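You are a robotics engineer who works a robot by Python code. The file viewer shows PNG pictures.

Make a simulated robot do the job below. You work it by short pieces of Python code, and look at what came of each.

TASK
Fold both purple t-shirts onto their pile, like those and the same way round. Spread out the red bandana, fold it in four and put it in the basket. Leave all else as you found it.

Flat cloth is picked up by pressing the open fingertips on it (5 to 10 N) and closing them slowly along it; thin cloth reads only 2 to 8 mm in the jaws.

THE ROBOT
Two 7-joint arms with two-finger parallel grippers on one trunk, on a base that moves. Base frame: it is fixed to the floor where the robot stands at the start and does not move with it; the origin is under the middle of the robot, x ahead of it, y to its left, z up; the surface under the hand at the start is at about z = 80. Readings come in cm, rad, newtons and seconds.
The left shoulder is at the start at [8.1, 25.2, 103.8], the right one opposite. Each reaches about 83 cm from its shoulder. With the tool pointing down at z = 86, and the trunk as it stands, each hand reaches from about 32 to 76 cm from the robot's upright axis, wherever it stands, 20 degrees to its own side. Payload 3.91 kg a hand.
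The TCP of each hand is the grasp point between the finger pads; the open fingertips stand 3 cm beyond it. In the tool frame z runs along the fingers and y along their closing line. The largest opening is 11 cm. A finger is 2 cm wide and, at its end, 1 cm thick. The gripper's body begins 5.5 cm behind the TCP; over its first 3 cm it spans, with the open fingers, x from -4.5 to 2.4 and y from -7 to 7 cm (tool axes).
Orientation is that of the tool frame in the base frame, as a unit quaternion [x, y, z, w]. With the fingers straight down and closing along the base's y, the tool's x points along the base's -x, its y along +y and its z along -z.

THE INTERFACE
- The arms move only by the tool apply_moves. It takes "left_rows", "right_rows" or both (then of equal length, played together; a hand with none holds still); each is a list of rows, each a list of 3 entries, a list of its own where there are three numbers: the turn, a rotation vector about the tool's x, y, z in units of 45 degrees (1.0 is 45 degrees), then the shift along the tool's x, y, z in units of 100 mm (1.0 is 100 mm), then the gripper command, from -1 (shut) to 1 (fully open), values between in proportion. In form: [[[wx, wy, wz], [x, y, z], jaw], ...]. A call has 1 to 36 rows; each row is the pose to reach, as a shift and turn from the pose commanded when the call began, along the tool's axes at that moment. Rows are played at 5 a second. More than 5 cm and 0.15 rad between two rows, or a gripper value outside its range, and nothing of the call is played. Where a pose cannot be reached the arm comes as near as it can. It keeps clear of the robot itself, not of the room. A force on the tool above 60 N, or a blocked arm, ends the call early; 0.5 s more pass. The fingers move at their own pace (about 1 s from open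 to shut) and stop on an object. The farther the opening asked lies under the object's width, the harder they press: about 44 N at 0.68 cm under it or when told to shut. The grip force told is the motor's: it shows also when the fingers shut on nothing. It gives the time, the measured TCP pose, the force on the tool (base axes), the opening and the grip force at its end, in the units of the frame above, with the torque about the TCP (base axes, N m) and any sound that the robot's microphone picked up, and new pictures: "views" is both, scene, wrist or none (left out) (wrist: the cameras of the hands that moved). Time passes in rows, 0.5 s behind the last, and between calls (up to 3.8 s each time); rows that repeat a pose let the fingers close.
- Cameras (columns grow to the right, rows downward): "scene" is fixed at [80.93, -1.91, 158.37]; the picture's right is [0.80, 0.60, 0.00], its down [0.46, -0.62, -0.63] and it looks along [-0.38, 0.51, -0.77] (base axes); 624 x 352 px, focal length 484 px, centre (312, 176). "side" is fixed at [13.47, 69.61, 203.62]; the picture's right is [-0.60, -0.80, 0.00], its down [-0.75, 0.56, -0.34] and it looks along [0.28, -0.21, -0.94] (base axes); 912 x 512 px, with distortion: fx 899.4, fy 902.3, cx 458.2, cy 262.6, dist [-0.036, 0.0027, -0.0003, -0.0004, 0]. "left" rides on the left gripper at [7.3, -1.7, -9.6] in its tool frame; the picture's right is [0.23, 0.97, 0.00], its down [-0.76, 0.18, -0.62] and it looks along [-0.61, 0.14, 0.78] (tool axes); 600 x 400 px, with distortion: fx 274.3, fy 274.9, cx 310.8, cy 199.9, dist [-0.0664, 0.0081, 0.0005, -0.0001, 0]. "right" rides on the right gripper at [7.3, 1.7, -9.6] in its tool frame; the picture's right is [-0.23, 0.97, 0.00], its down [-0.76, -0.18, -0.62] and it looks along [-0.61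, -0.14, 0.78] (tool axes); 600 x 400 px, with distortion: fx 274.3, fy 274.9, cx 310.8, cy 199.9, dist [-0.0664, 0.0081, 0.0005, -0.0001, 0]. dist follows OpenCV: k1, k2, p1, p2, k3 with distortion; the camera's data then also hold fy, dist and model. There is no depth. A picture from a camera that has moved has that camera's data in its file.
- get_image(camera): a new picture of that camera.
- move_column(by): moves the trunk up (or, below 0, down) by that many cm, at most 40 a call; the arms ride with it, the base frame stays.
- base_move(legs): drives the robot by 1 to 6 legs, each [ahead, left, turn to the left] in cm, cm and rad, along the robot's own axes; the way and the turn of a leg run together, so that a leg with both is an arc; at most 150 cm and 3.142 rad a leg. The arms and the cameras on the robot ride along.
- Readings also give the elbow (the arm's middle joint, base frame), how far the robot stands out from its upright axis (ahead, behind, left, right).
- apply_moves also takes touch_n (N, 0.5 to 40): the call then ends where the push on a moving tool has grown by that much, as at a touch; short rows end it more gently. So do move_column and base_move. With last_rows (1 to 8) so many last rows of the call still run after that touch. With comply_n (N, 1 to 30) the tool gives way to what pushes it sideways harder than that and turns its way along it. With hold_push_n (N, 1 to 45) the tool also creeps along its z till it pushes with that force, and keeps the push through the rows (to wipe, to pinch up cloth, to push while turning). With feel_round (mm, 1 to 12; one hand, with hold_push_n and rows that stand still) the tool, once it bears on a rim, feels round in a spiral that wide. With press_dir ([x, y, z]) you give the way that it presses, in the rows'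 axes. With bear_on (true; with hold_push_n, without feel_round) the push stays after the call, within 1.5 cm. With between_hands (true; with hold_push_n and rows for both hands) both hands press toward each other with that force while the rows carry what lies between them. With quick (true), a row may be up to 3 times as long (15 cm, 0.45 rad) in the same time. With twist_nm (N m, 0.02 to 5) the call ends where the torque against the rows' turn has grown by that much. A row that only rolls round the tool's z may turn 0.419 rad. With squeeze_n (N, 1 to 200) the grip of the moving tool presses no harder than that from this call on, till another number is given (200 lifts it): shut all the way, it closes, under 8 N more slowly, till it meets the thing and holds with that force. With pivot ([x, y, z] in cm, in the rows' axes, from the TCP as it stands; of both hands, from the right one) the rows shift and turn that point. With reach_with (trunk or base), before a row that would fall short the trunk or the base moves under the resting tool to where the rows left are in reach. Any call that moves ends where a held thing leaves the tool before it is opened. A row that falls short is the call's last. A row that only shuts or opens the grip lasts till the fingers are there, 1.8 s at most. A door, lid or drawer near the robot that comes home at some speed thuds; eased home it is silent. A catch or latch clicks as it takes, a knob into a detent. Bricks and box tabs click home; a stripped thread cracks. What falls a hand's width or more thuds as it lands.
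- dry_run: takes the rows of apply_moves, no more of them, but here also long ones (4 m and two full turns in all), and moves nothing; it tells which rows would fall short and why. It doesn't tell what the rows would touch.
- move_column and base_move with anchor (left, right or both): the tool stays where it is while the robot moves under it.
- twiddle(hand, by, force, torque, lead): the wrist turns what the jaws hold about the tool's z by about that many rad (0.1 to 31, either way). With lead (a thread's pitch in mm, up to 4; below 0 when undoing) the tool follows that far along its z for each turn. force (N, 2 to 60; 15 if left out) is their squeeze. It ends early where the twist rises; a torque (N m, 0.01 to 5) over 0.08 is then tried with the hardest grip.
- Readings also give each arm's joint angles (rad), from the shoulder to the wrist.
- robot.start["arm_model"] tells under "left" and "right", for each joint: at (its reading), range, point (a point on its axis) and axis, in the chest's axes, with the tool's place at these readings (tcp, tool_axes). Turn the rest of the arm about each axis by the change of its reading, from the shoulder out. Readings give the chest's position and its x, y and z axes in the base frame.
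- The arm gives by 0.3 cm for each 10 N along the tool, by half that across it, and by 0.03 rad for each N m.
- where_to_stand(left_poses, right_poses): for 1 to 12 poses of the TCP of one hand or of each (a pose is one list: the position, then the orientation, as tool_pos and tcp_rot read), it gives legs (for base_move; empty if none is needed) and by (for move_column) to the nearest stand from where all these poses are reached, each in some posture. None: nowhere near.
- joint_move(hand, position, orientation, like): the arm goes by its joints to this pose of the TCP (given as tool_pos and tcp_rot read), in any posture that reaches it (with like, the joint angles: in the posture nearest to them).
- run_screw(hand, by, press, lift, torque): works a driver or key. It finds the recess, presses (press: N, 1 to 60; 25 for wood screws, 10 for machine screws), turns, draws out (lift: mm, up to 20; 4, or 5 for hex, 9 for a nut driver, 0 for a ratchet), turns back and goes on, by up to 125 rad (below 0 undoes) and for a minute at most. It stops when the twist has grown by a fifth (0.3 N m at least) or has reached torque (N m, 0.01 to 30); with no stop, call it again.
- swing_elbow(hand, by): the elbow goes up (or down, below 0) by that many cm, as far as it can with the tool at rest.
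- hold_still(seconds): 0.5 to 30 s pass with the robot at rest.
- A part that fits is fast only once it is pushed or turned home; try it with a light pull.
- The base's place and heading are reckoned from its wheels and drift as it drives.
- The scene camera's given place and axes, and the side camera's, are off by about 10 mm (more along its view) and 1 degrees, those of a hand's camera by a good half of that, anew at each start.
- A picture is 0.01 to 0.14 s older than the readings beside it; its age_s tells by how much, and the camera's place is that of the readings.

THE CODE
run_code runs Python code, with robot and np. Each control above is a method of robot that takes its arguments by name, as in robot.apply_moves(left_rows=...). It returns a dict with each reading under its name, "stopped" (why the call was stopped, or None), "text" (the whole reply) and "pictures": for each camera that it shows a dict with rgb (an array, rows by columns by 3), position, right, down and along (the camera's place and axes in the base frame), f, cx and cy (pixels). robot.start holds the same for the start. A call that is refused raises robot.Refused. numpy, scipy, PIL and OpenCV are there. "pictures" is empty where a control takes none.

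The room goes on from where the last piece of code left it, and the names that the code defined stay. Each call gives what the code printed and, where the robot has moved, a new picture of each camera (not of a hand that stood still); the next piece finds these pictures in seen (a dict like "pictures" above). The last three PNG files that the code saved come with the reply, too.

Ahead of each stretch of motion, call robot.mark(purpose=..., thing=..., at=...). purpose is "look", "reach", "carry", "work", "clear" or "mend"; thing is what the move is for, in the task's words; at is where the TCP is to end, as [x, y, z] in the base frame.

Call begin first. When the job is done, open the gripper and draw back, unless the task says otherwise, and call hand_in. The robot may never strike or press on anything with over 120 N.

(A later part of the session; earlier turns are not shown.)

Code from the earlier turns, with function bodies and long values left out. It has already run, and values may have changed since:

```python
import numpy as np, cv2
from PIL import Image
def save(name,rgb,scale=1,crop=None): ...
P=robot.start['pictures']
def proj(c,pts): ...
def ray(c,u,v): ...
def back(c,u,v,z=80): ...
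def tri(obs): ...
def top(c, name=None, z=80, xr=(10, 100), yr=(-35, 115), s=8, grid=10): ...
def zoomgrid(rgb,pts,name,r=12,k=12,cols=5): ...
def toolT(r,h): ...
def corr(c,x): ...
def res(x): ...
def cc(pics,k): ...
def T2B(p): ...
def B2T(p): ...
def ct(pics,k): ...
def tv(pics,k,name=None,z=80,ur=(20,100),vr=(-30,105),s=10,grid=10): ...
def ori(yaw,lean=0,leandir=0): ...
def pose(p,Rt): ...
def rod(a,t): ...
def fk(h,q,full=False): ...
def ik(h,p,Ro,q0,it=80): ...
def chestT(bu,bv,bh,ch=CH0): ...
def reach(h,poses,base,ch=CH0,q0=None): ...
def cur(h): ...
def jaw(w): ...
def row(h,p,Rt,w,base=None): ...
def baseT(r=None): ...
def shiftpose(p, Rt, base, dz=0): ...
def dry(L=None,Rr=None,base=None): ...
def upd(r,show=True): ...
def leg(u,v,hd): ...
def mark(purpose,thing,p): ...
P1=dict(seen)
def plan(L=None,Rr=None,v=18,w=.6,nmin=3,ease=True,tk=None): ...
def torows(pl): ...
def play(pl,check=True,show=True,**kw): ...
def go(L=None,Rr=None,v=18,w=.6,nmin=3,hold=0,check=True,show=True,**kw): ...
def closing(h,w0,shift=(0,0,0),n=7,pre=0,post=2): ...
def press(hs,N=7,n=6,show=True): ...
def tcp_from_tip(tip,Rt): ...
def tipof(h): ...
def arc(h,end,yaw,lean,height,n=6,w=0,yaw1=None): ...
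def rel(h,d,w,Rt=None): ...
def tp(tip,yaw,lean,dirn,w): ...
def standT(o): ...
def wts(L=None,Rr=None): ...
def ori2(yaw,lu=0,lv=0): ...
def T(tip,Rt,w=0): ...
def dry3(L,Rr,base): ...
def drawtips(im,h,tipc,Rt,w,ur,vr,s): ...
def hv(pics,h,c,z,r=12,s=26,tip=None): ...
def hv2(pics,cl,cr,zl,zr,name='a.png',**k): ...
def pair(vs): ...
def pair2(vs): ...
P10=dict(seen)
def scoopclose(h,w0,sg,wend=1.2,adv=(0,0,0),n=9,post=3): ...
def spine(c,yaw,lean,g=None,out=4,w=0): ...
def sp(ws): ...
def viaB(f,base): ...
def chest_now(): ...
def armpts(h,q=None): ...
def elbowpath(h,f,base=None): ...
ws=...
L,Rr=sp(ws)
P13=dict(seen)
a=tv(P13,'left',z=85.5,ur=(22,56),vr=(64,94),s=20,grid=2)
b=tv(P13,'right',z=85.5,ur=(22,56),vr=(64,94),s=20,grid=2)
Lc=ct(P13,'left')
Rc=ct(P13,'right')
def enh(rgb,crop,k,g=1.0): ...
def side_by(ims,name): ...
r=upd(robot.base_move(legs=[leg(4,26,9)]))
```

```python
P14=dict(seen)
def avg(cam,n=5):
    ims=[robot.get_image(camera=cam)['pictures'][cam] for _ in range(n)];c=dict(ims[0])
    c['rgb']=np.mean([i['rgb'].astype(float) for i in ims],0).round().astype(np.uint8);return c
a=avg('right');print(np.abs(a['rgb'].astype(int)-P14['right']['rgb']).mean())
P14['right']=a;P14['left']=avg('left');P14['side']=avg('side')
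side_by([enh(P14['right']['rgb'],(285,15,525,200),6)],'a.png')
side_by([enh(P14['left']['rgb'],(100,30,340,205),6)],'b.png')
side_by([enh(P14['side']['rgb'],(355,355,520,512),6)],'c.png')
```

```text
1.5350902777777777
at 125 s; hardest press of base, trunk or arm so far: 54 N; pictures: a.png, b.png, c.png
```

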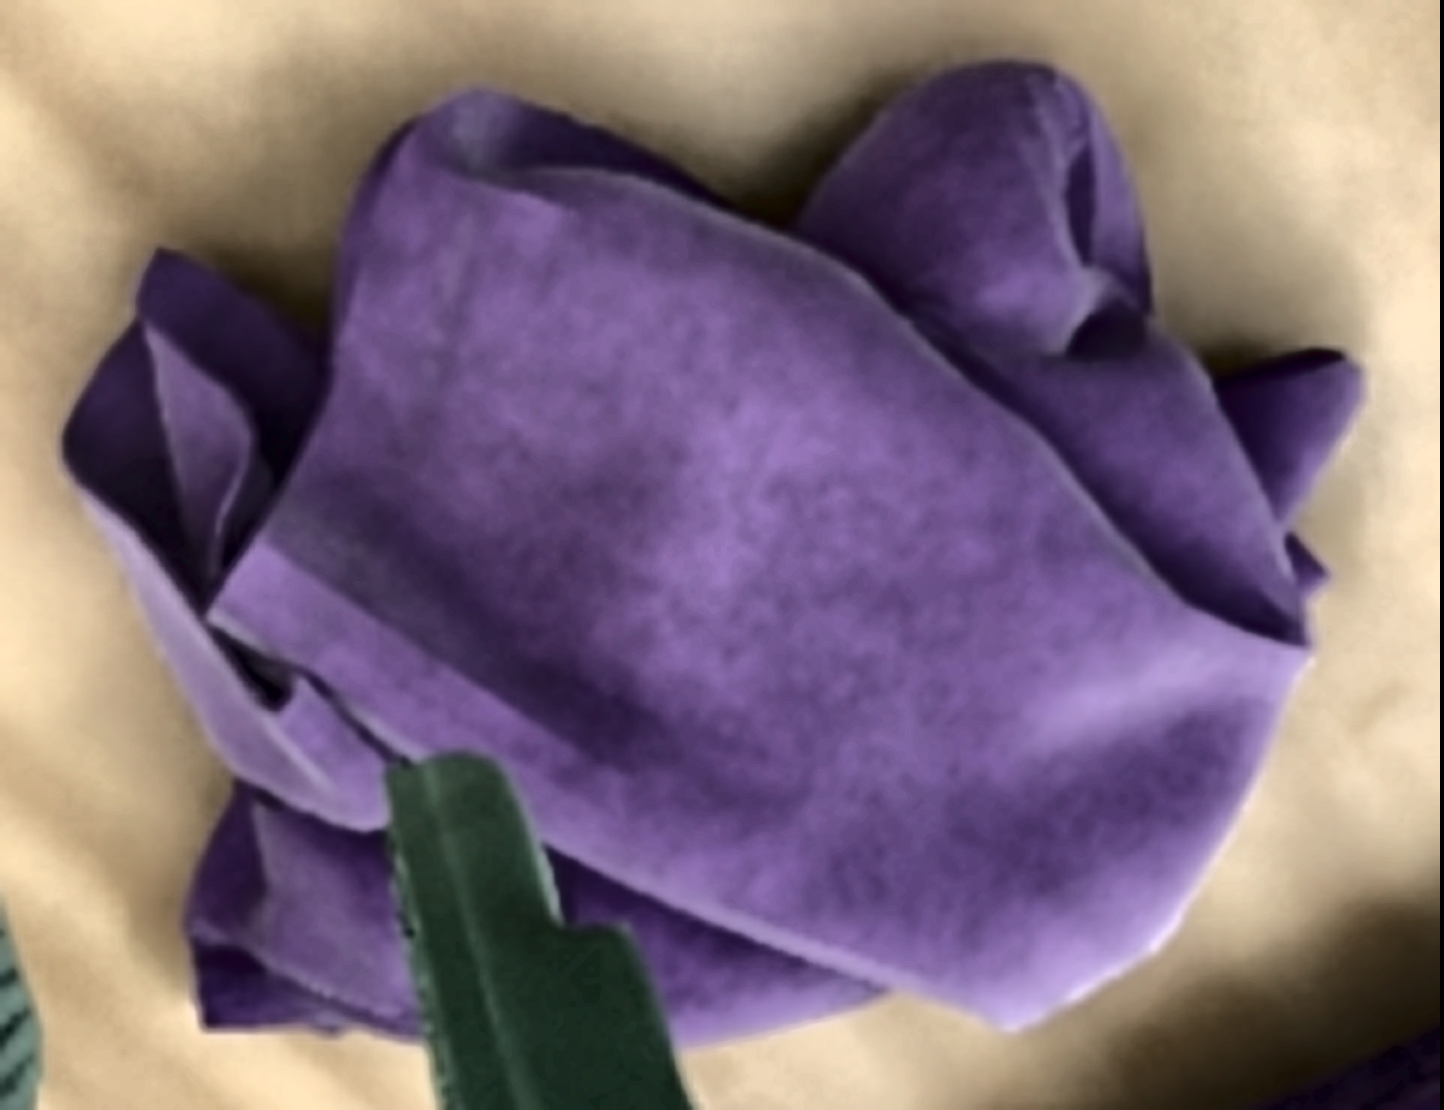

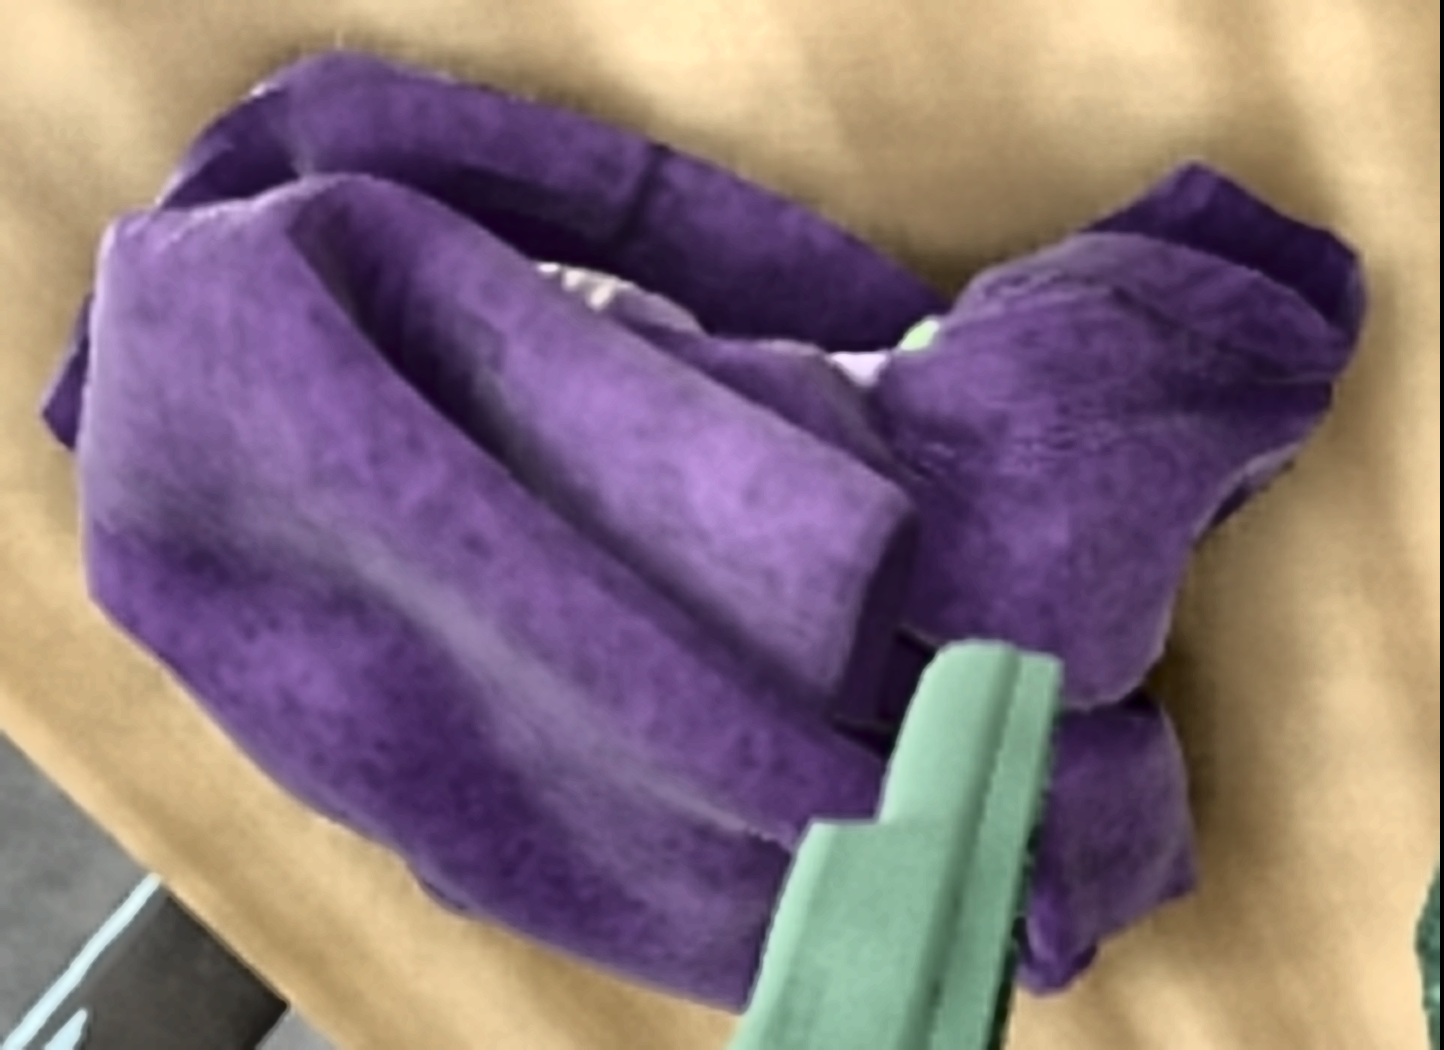

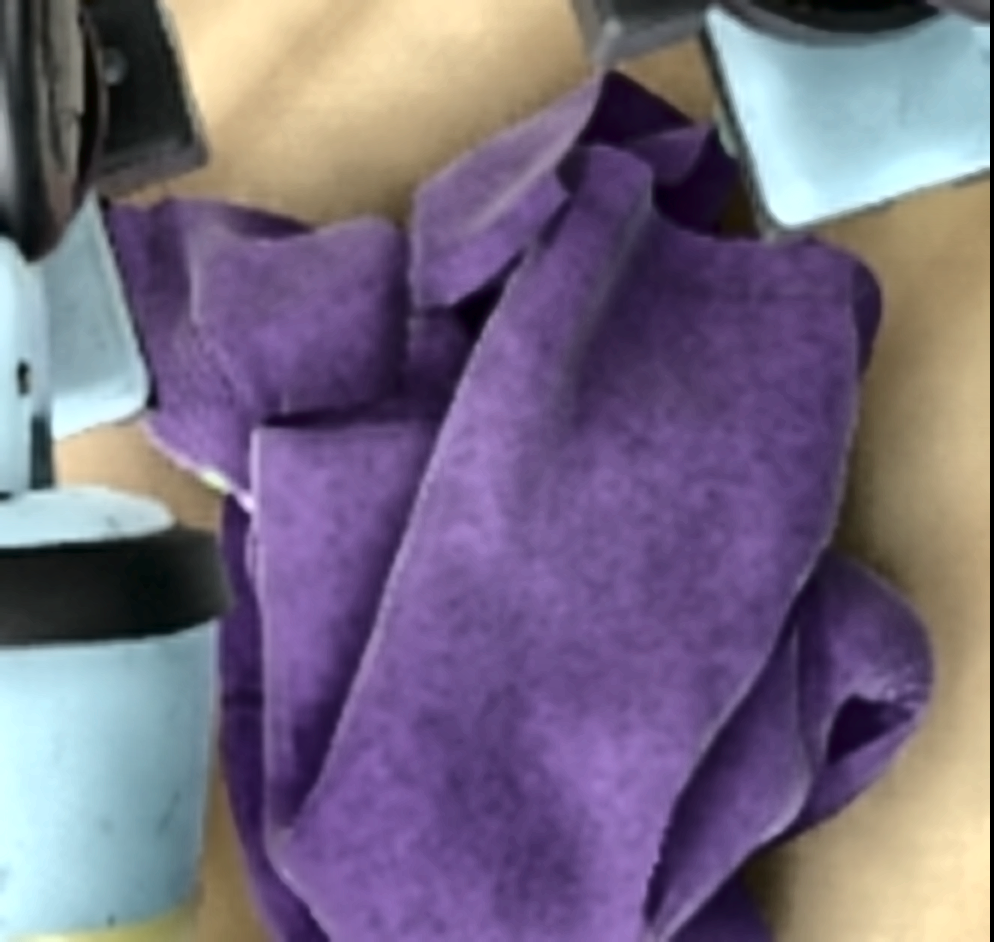

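```python
Rc=ct(P14,'right');Lc=ct(P14,'left');Sn=ct(P14,'side');L0c=ct(P,'left');L1c=ct(P1,'left');Cs=ct(P,'scene')
def show(n,o):p,e=tri(o);print(n,p.round(1),np.round(e,2))
show('cuff tip (side/left0/scene)',[(Sn,456.7,367),(L0c,290+75/4,350/4),(Cs,235+(1195-828)/7,78+600/7)])
show('cuff tip (right+side)',[(Rc,285+65/6,15+450/6),(Sn,456.7,367)])
show('cuff low tip true',[(Sn,355+718/6,355+128/6),(L0c,290+45/4,235/4),(Cs,235+(1088-828)/7,78+583/7)])
print('   seen by right at',back(Rc,285+160/6,15+250/6,80.4).round(1))
show('ridge end',[(Sn,355+585/6,355+150/6),(L0c,290+165/4,345/4),(Cs,235+(1195-828)/7,78+425/7)])
show('ridge end2',[(Sn,355+648/6,355+175/6),(L0c,290+157/4,295/4),(Cs,235+(1148-828)/7,78+428/7)])
show('band near corner',[(Sn,355+848/6,355+262/6),(L0c,290+88/4,60/4),(Cs,235+(978-828)/7,78+445/7)])
show('inner lobe corner',[(Sn,355+255/6,355+430/6),(L0c,290+520/4,415/4),(Cs,235+(1352-828)/7,78+207/7)])
show('inner lobe corner L',[(Sn,355+255/6,355+430/6),(Lc,100+905/6,30+495/6)])
show('collar tip',[(L0c,384.3,140),(Cs,336.3,140)]);print('   left now',back(Lc,100+1190/6,30+162/6,80.3).round(1),back(Lc,100+1362/6,30+270/6,80.3).round(1))
# drift from table edges
print('front edge',[back(Rc,u,v,80)[:2].round(1) for u,v in[(546,3),(573,70),(598,142)]],[back(Lc,u,v,79.6)[:2].round(1) for u,v in[(3,58),(100,152),(190,235)]])
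print('bandana tip',back(Lc,455,126,80).round(1),B2T([55.71,54.37,79.85]).round(1))
```

```text
cuff tip (side/left0/scene) [47.1 40.4 80.2] [0.09 0.14 0.07]
cuff tip (right+side) [46.3 41.1 82.9] [0.26 0.26]
cuff low tip true [43.9 39.7 80.2] [0.33 0.11 0.22]
   seen by right at [43.5 40.7 80.4]
ridge end [45.7 43.1 84.7] [0.13 0.12 0.2 ]
ridge end2 [44.4 42.7 84.5] [0.22 0.08 0.14]
band near corner [39.4 41.  83.3] [0.23 0.27 0.05]
inner lobe corner [47.1 52.6 86.2] [0.06 0.08 0.04]
inner lobe corner L [46.8 52.9 85.7] [0.45 0.45]
collar tip [54.3 50.9 80.5] [0.02 0.02]
   left now [51.7 54.5 80.3] [53.7 51.9 80.3]
front edge [array([26.1, 51.8]), array([26. , 59.5]), array([26.1, 70.7])] [array([25.6, 65.5]), array([25.5, 53.6]), array([25.6, 36.3])]
bandana tip [66.2 40.6 80. ] [67.  39.6 79.8]
at 125 s; hardest press of base, trunk or arm so far: 54 N; pictures: none, as the robot has not moved
```

```python
mark('reach','hem of the crumpled purple t-shirt',(44.4,45,86))
r=go(L=[T((50,63,99),ori2(-105,0,0),3.4)],Rr=[T((44.3,44.3,88.3),ori2(104,0,-12),3.8)],v=10)
P15=dict(seen)
```

```text
t=127.5 stopped=None base=[3.8, 25.5, 9.4]
 left: [49.96, 62.9, 102.01] w=3.37 gf=0.1 F=[-0.1, -0.3, 0.0] q=[2.07, 0.91, -1.36, 1.74, 1.63, -1.79, -1.15]
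 right: [44.26, 43.61, 91.25] w=3.63 gf=0.0 F=[0.1, -0.4, -0.1] q=[1.99, 0.04, -1.6, 1.64, 1.46, -1.34, -0.04]
  > left joints allow a turn about the tool's z of: [1.745, -4.189]
  > right joints allow a turn about the tool's z of: [3.316, -2.967]
  > hardest press of base, trunk or arm so far: 54 N
  > stops so far: 1
at 127 s; hardest press of base, trunk or arm so far: 54 N; pictures: scene, right, left, side
```

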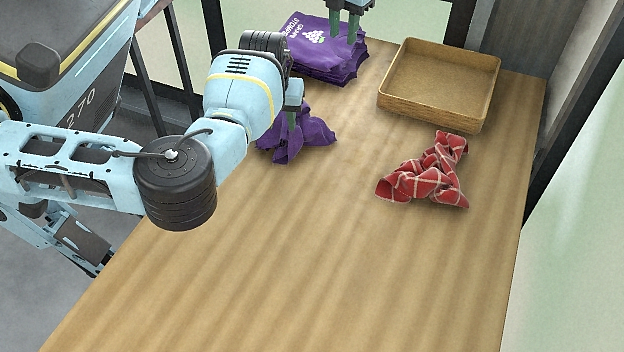

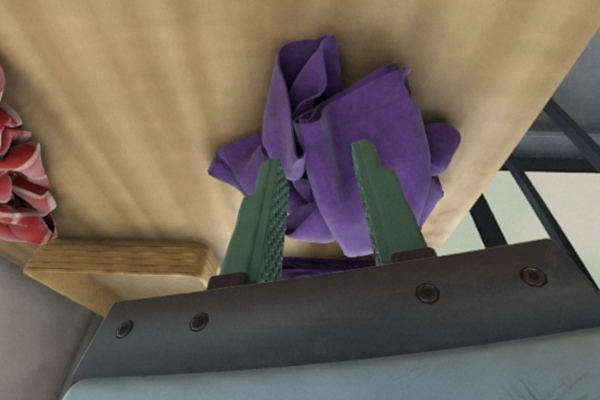

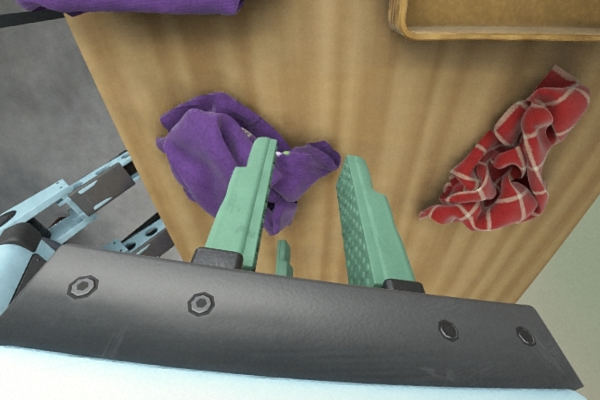

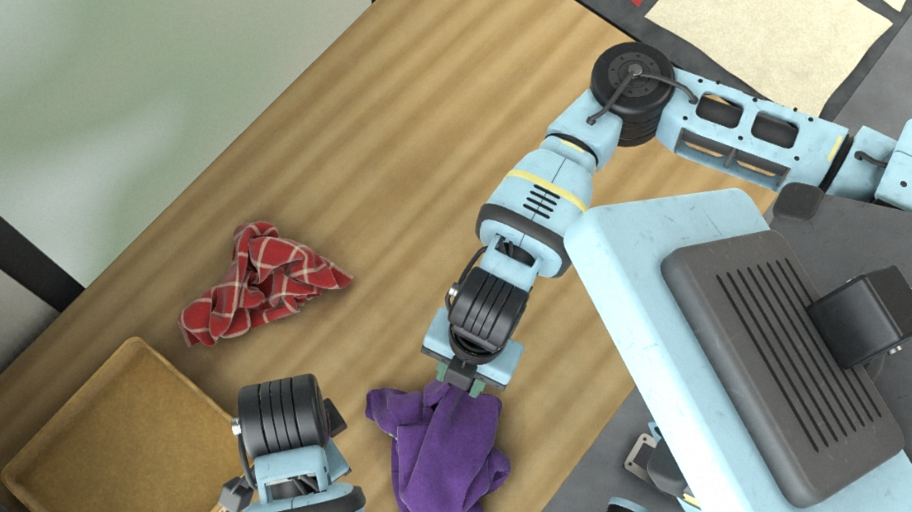

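```python
P15['right']=avg('right')
side_by([enh(P15['right']['rgb'],(250,25,450,175),7)],'a.png')
R2=ct(P15,'right')
show('ridge end',[(R2,294,121),(Rc,320,117.5)]);show('ridge end2',[(R2,318,119),(Rc,329,104)])
```

```text
ridge end [45.7 44.1 84.8] [0.08 0.08]
ridge end2 [44.2 43.8 85. ] [0. 0.]
at 127 s; hardest press of base, trunk or arm so far: 54 N; pictures: a.png
```

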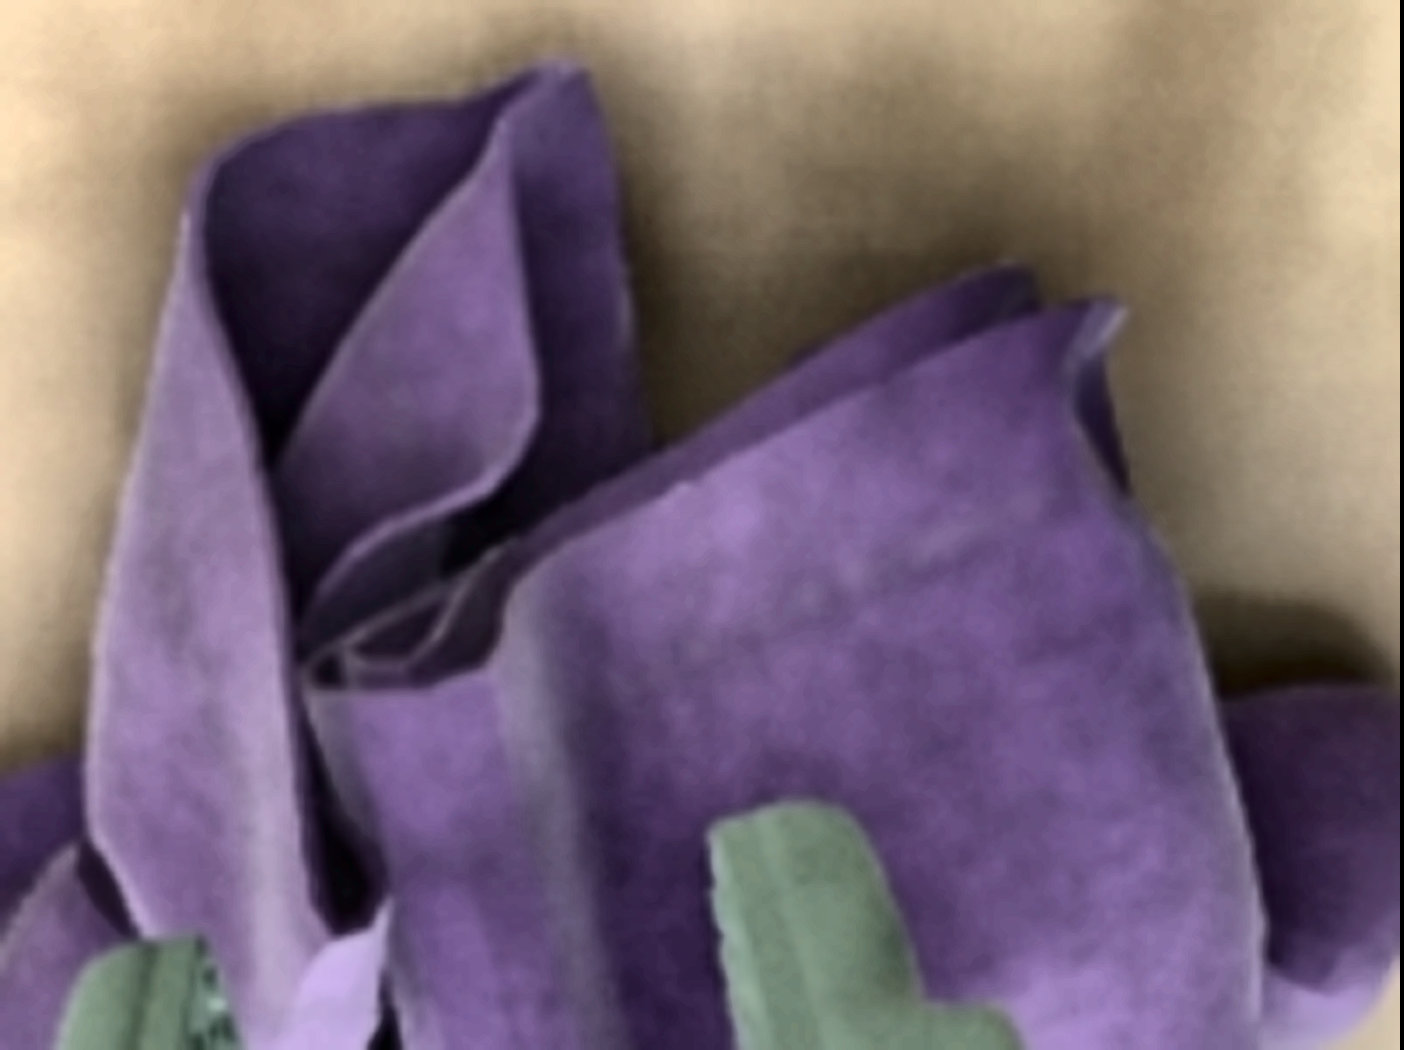

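```python
show('curl',[(R2,410.7,69.3),(Rc,366,29.7)]);show('curl b',[(R2,403.5,77),(Rc,363,36)])
show('lower fold',[(R2,395,62.4),(Rc,354,35)]);show('top edge',[(R2,404,68),(Rc,358,33)])
# epipolar lines of the right camera's points in the other views
def epi(cA,uv,cB,zs=np.arange(80,87.1,1)): return proj(cB,np.array([back(cA,*uv,z) for z in zs]))
def drawepi(cA,uvs,cB,crop,k,off=(0,0,0),zs=np.arange(80,87.1,1)):
    im=enh(cB['rgb'],crop,k);cols=[(255,255,0),(0,255,255),(255,0,0),(0,255,0)]
    for uv,col in zip(uvs,cols):
        q=proj(cB,np.array([back(cA,*uv,z) for z in zs])+off)
        for (u,v),z in zip(q,zs):
            c=(int((u-crop[0]+.5)*k),int((v-crop[1]+.5)*k));cv2.circle(im,c,2,col,-1);cv2.putText(im,str(int(z)),(c[0]+3,c[1]),0,.4,col,1)
    return im
pts=[(410.7,69.3),(395,62.4),(410,95)]
side_by([drawepi(R2,pts,Rc,(320,10,420,90),8),drawepi(R2,pts,Cs,(240,125,290,165),15,off=(.3,-1,0))],'a.png')
side_by([drawepi(R2,pts,L1c,(100,10,180,110),8,off=(.3,-.8,0)),drawepi(R2,pts,ct(P10,'side'),(460,370,520,440),11,off=(.3,-1,0))],'b.png')
```

```text
curl [38.4 42.3 81.6] [0.02 0.02]
curl b [38.9 42.4 82.2] [0.07 0.07]
lower fold [39.4 41.9 81.4] [0.01 0.01]
top edge [39.  41.9 82.2] [0.02 0.02]
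at 127 s; hardest press of base, trunk or arm so far: 54 N; pictures: a.png, b.png
```

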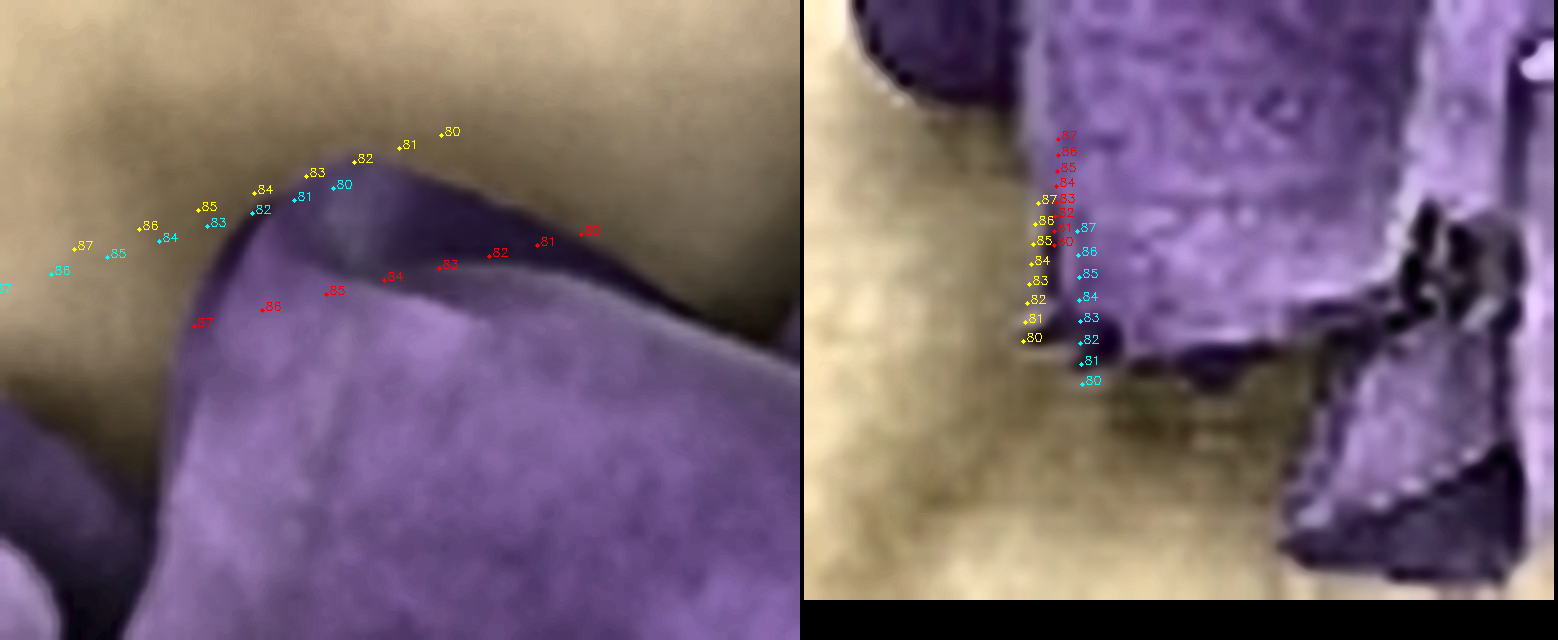

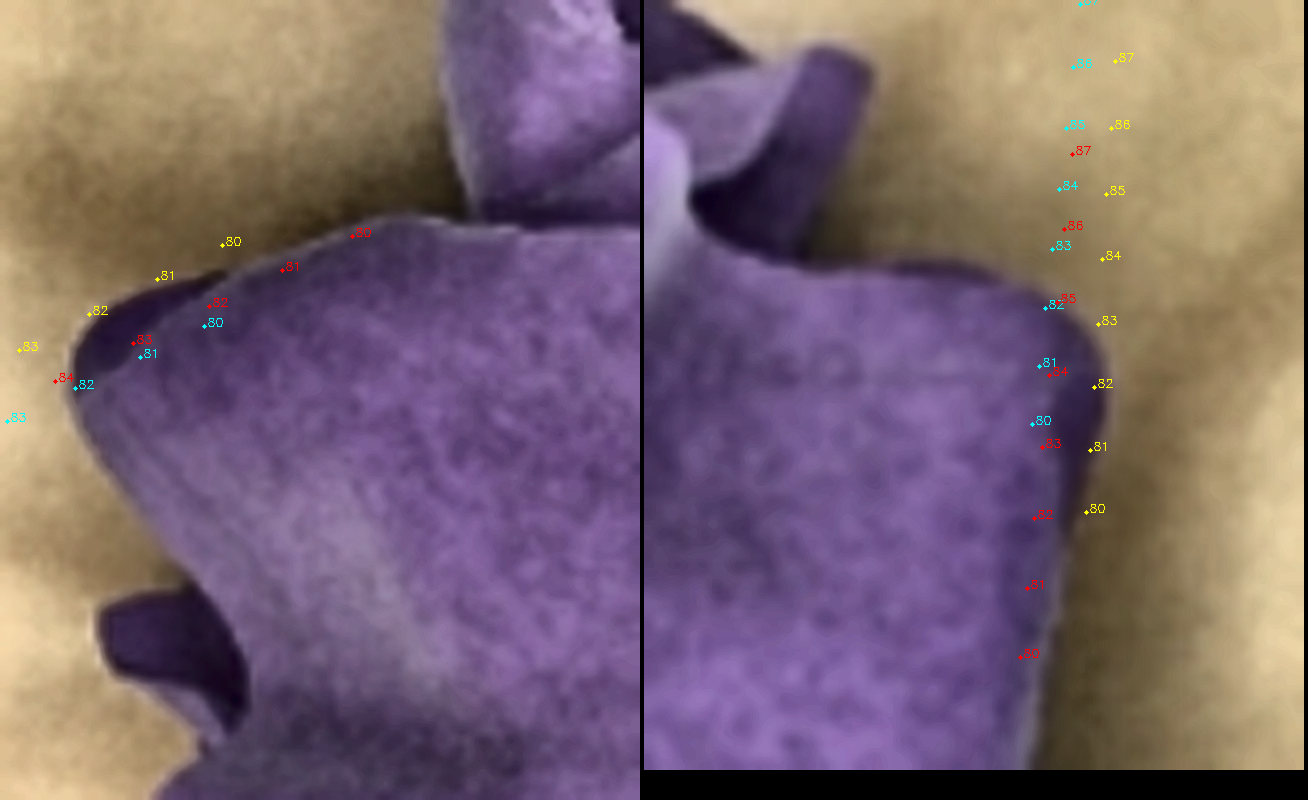

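```python
print(proj(R2,[46.9,53.5,86.2]),proj(ct(P15,'left'),[46.6,53.4,85.9]))
P15['left']=avg('left')
side_by([enh(P15['right']['rgb'],(270,150,350,260),8),enh(P['left']['rgb'],(375,55,445,120),12)],'a.png')
side_by([enh(P['scene']['rgb'],(280,90,325,130),16),enh(P14['left']['rgb'],(200,80,275,160),10)],'b.png')
```

```text
[282.26150275 228.57436787] [250.00244175 112.95716359]
at 127 s; hardest press of base, trunk or arm so far: 54 N; pictures: a.png, b.png
```

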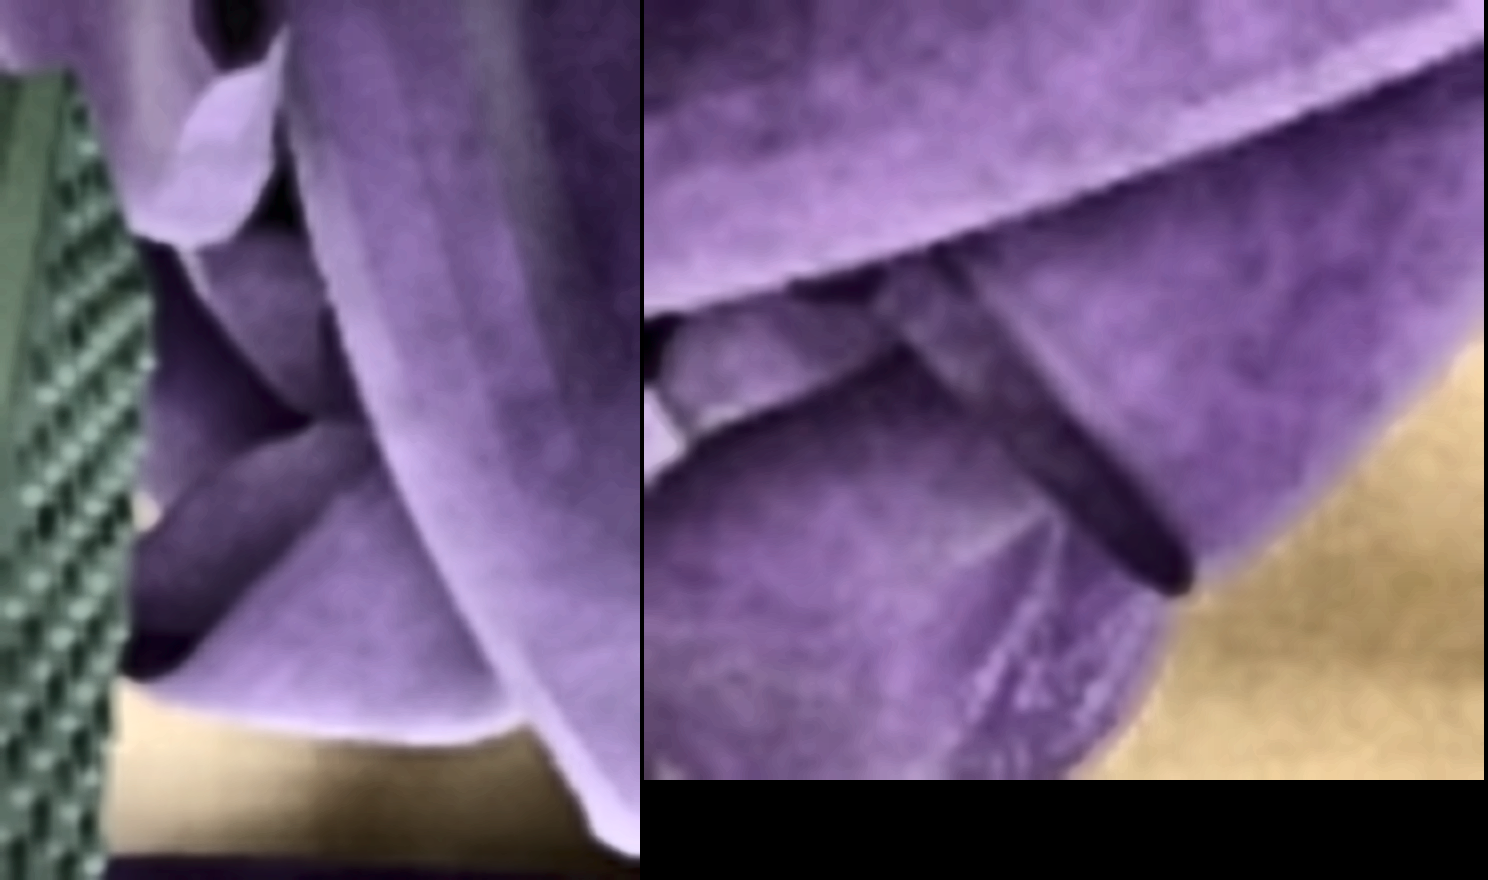

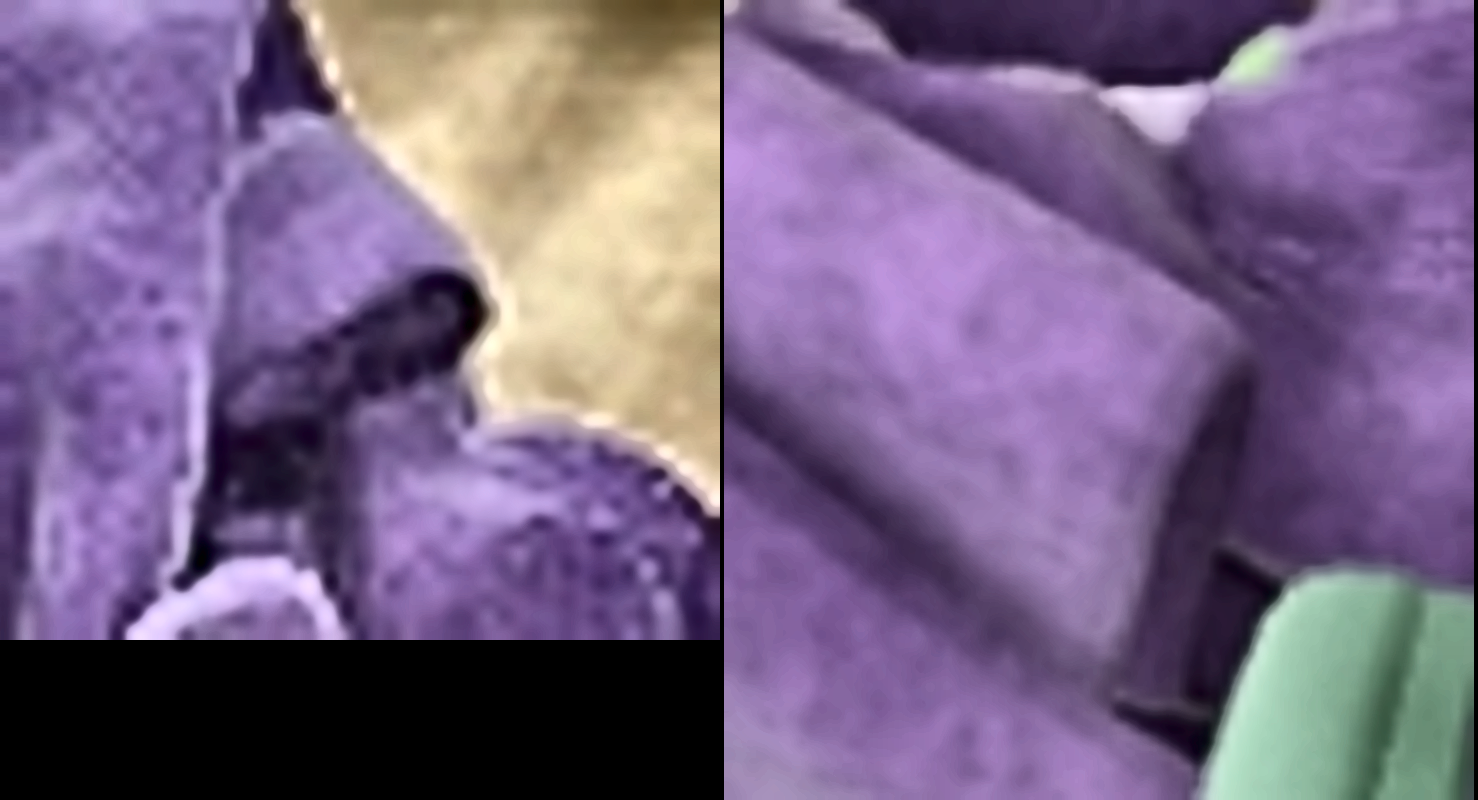

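```python
mark('reach','hem corner of the crumpled purple t-shirt',(38.9,43,85.5))
r=go(Rr=[T((39.6,43.4,86.5),ori2(98,0,-12),3.8),T((39.0,43.5,82.3),ori2(97,0,-12),3.8)],v=7,hold=1)
P16=dict(seen)
```

```text
t=129.5 stopped=None base=[3.8, 25.5, 9.4]
 left: [49.97, 62.9, 102.02] w=3.37 gf=0.0 F=[0.1, -0.7, -0.1] q=[2.08, 0.91, -1.36, 1.74, 1.63, -1.79, -1.15]
 right: [38.94, 42.89, 85.22] w=3.63 gf=0.0 F=[-0.2, -0.6, -0.1] q=[1.9, 0.03, -1.7, 1.77, 1.32, -1.28, 0.24]
  > right joints allow a turn about the tool's z of: [3.142, -3.142]
  > hardest press of base, trunk or arm so far: 54 N
  > stops so far: 1
at 130 s; hardest press of base, trunk or arm so far: 54 N; pictures: scene, right, side
```

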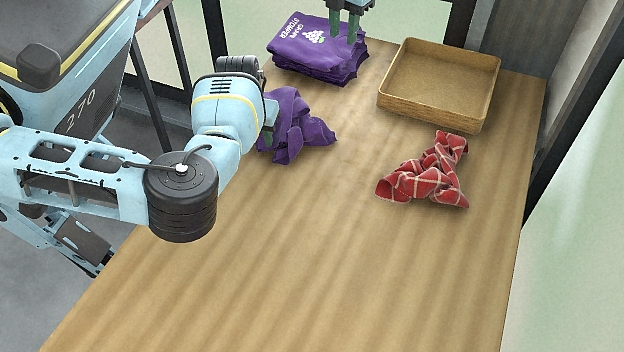

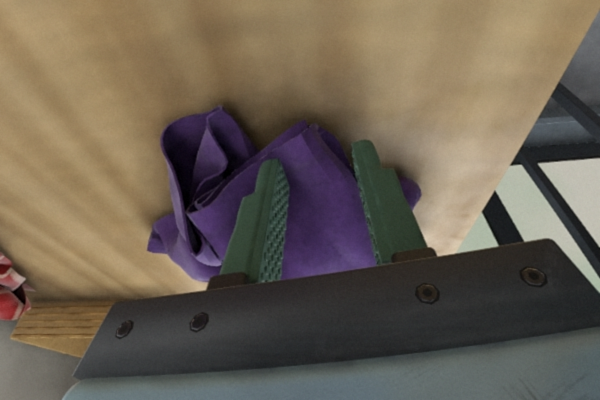

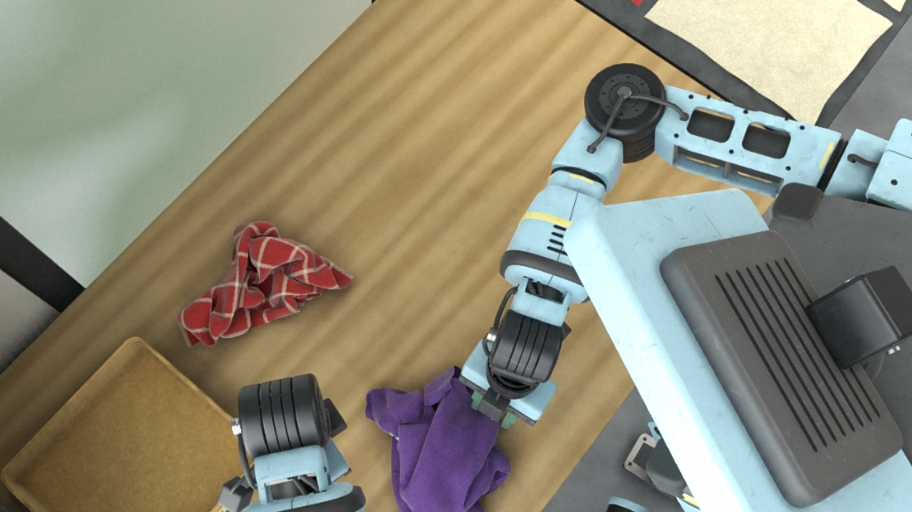

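```python
P16['right']=avg('right',4)
side_by([enh(P16['right']['rgb'],(170,95,400,270),6)],'a.png')
```

```text
at 130 s; hardest press of base, trunk or arm so far: 54 N; pictures: a.png
```

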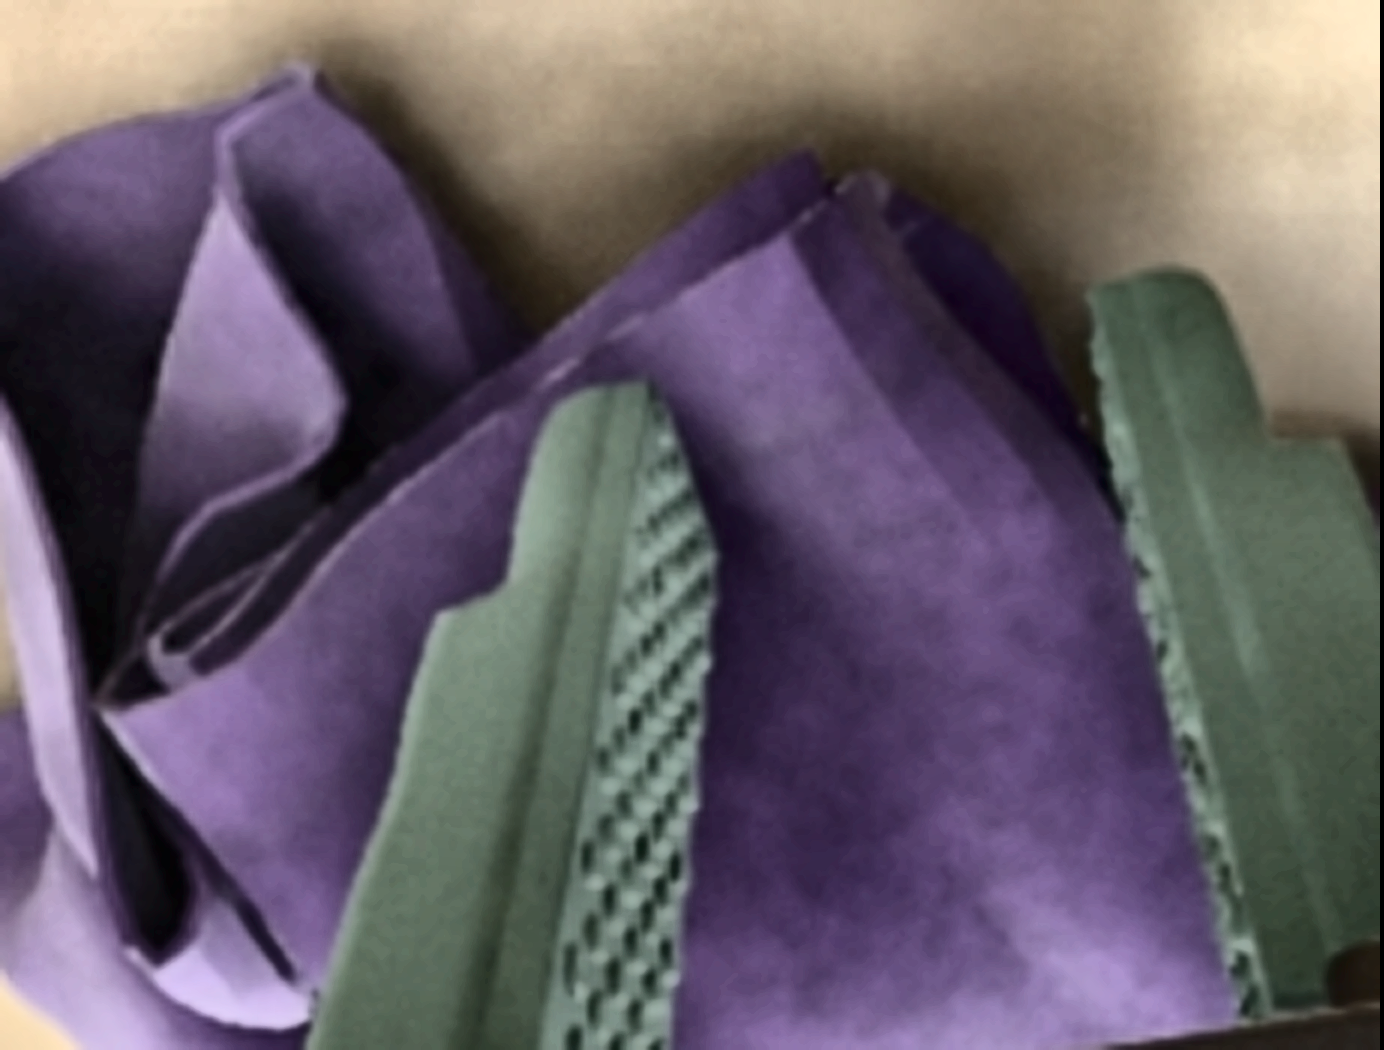

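```python
go(Rr=[T((39.1,43.2,81.2),ori2(97,0,-10),3.8)],v=4,show=False)
r=press(['right'],4,5)
r=play({'right':closing('right',3.8,(0,0,0),n=7,post=3)},check=False,hold_push_n=4)
```

```text
t=131.8 stopped=None base=[3.8, 25.5, 9.4]
 left: [49.96, 62.89, 102.01] w=3.37 gf=0.0 F=[0.1, -0.3, -0.2] q=[2.08, 0.91, -1.36, 1.74, 1.63, -1.79, -1.15]
 right: [39.13, 42.74, 83.63] w=3.63 gf=0.0 F=[0.2, -0.5, 1.9] q=[1.87, 0.02, -1.72, 1.74, 1.31, -1.28, 0.23]
  > right joints allow a turn about the tool's z of: [3.316, -3.142]
  > hardest press of base, trunk or arm so far: 54 N
  > stops so far: 1
t=135.3 stopped=None base=[3.8, 25.5, 9.4]
 left: [49.96, 62.89, 102.02] w=3.37 gf=0.0 F=[-0.0, -0.5, -0.1] q=[2.08, 0.91, -1.36, 1.74, 1.63, -1.79, -1.15]
 right: [39.15, 42.77, 83.55] w=0.36 gf=44.3 F=[-0.2, -0.7, 3.1] q=[1.87, 0.01, -1.72, 1.73, 1.31, -1.28, 0.23]
  > right joints allow a turn about the tool's z of: [3.316, -3.142]
  > hardest press of base, trunk or arm so far: 54 N
  > stops so far: 1
at 135 s; hardest press of base, trunk or arm so far: 54 N; pictures: scene, right, side
```

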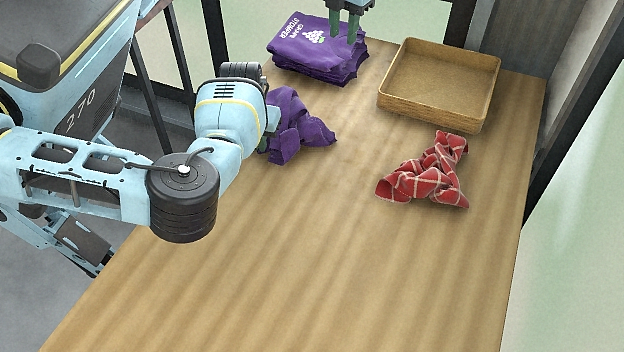

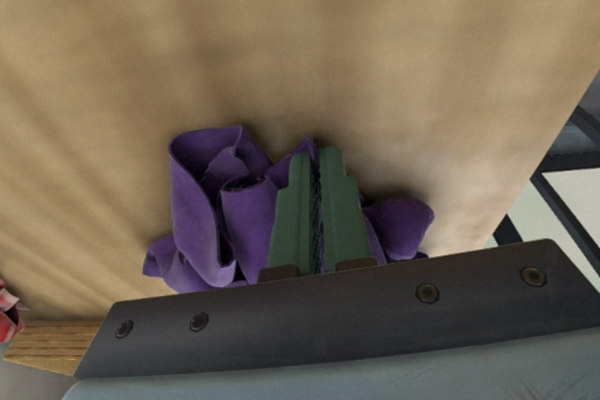

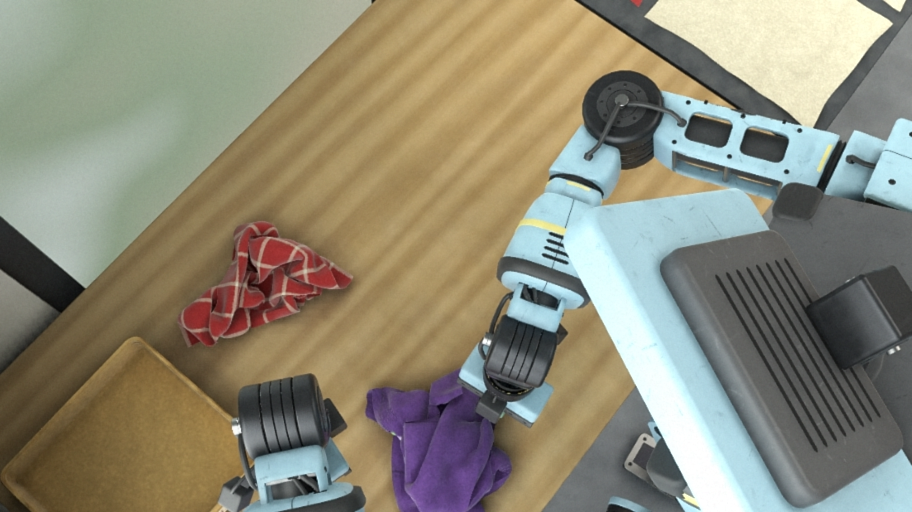

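```python
mark('work','crumpled purple t-shirt',(56,20,137))
Rr=[T((40,42.5,88),ori2(95,0,-12)),T((45,37,104),ori2(85,-8,-25)),T((52,29,120),ori2(75,-22,-38)),T((57,23,136),ori2(70,-35,-48))]
r=go(Rr=Rr,v=16);print(B2T(r['right_elbow']))
P17=dict(seen)
```

```text
t=140.0 stopped=None base=[3.8, 25.5, 9.4]
 left: [49.97, 62.9, 102.06] w=3.37 gf=0.0 F=[0.2, -0.3, 0.0] q=[2.07, 0.91, -1.36, 1.74, 1.63, -1.79, -1.16]
 right: [55.43, 21.2, 137.44] w=0.33 gf=44.0 F=[-0.1, -1.0, -1.2] q=[2.49, 0.66, -1.0, 1.71, 1.58, -1.48, 0.41]
  > right joints allow a turn about the tool's z of: [2.618, -3.316]
  > hardest press of base, trunk or arm so far: 54 N
  > stops so far: 1
[ 41.78871043 -12.24555759 126.29      ]
at 140 s; hardest press of base, trunk or arm so far: 54 N; pictures: scene, right, side
```

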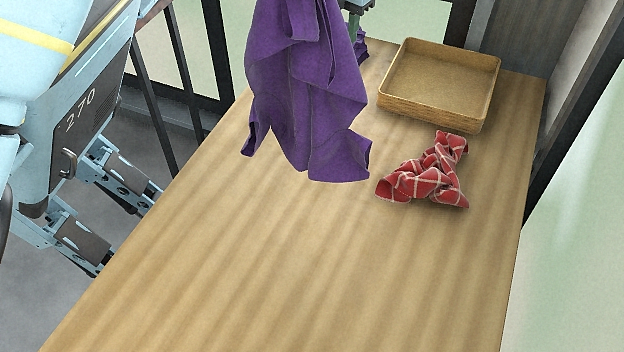

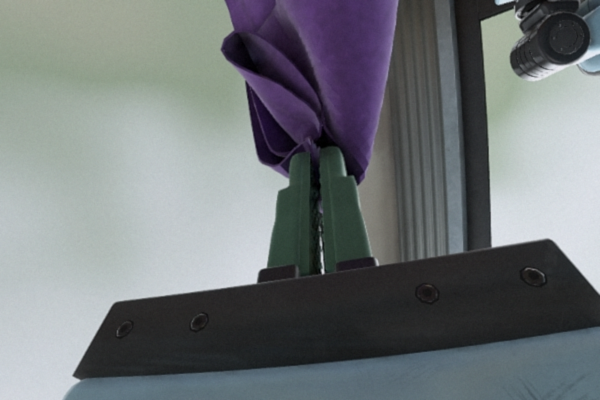

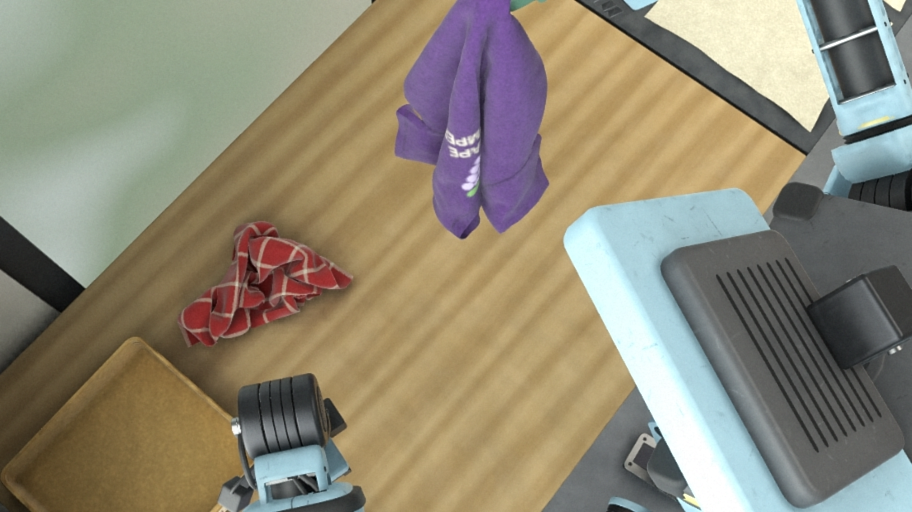

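```python
P17['scene']=avg('scene',4);P17['side']=avg('side',4);P17['left']=avg('left',2)
side_by([enh(P17['scene']['rgb'],(230,0,385,195),5),enh(P17['side']['rgb'],(385,0,560,245),4)],'a.png')
side_by([enh(P17['right']['rgb'],(200,0,420,200),4),P17['left']['rgb']],'b.png')
```

```text
at 146 s; hardest press of base, trunk or arm so far: 54 N; pictures: a.png, b.png
```

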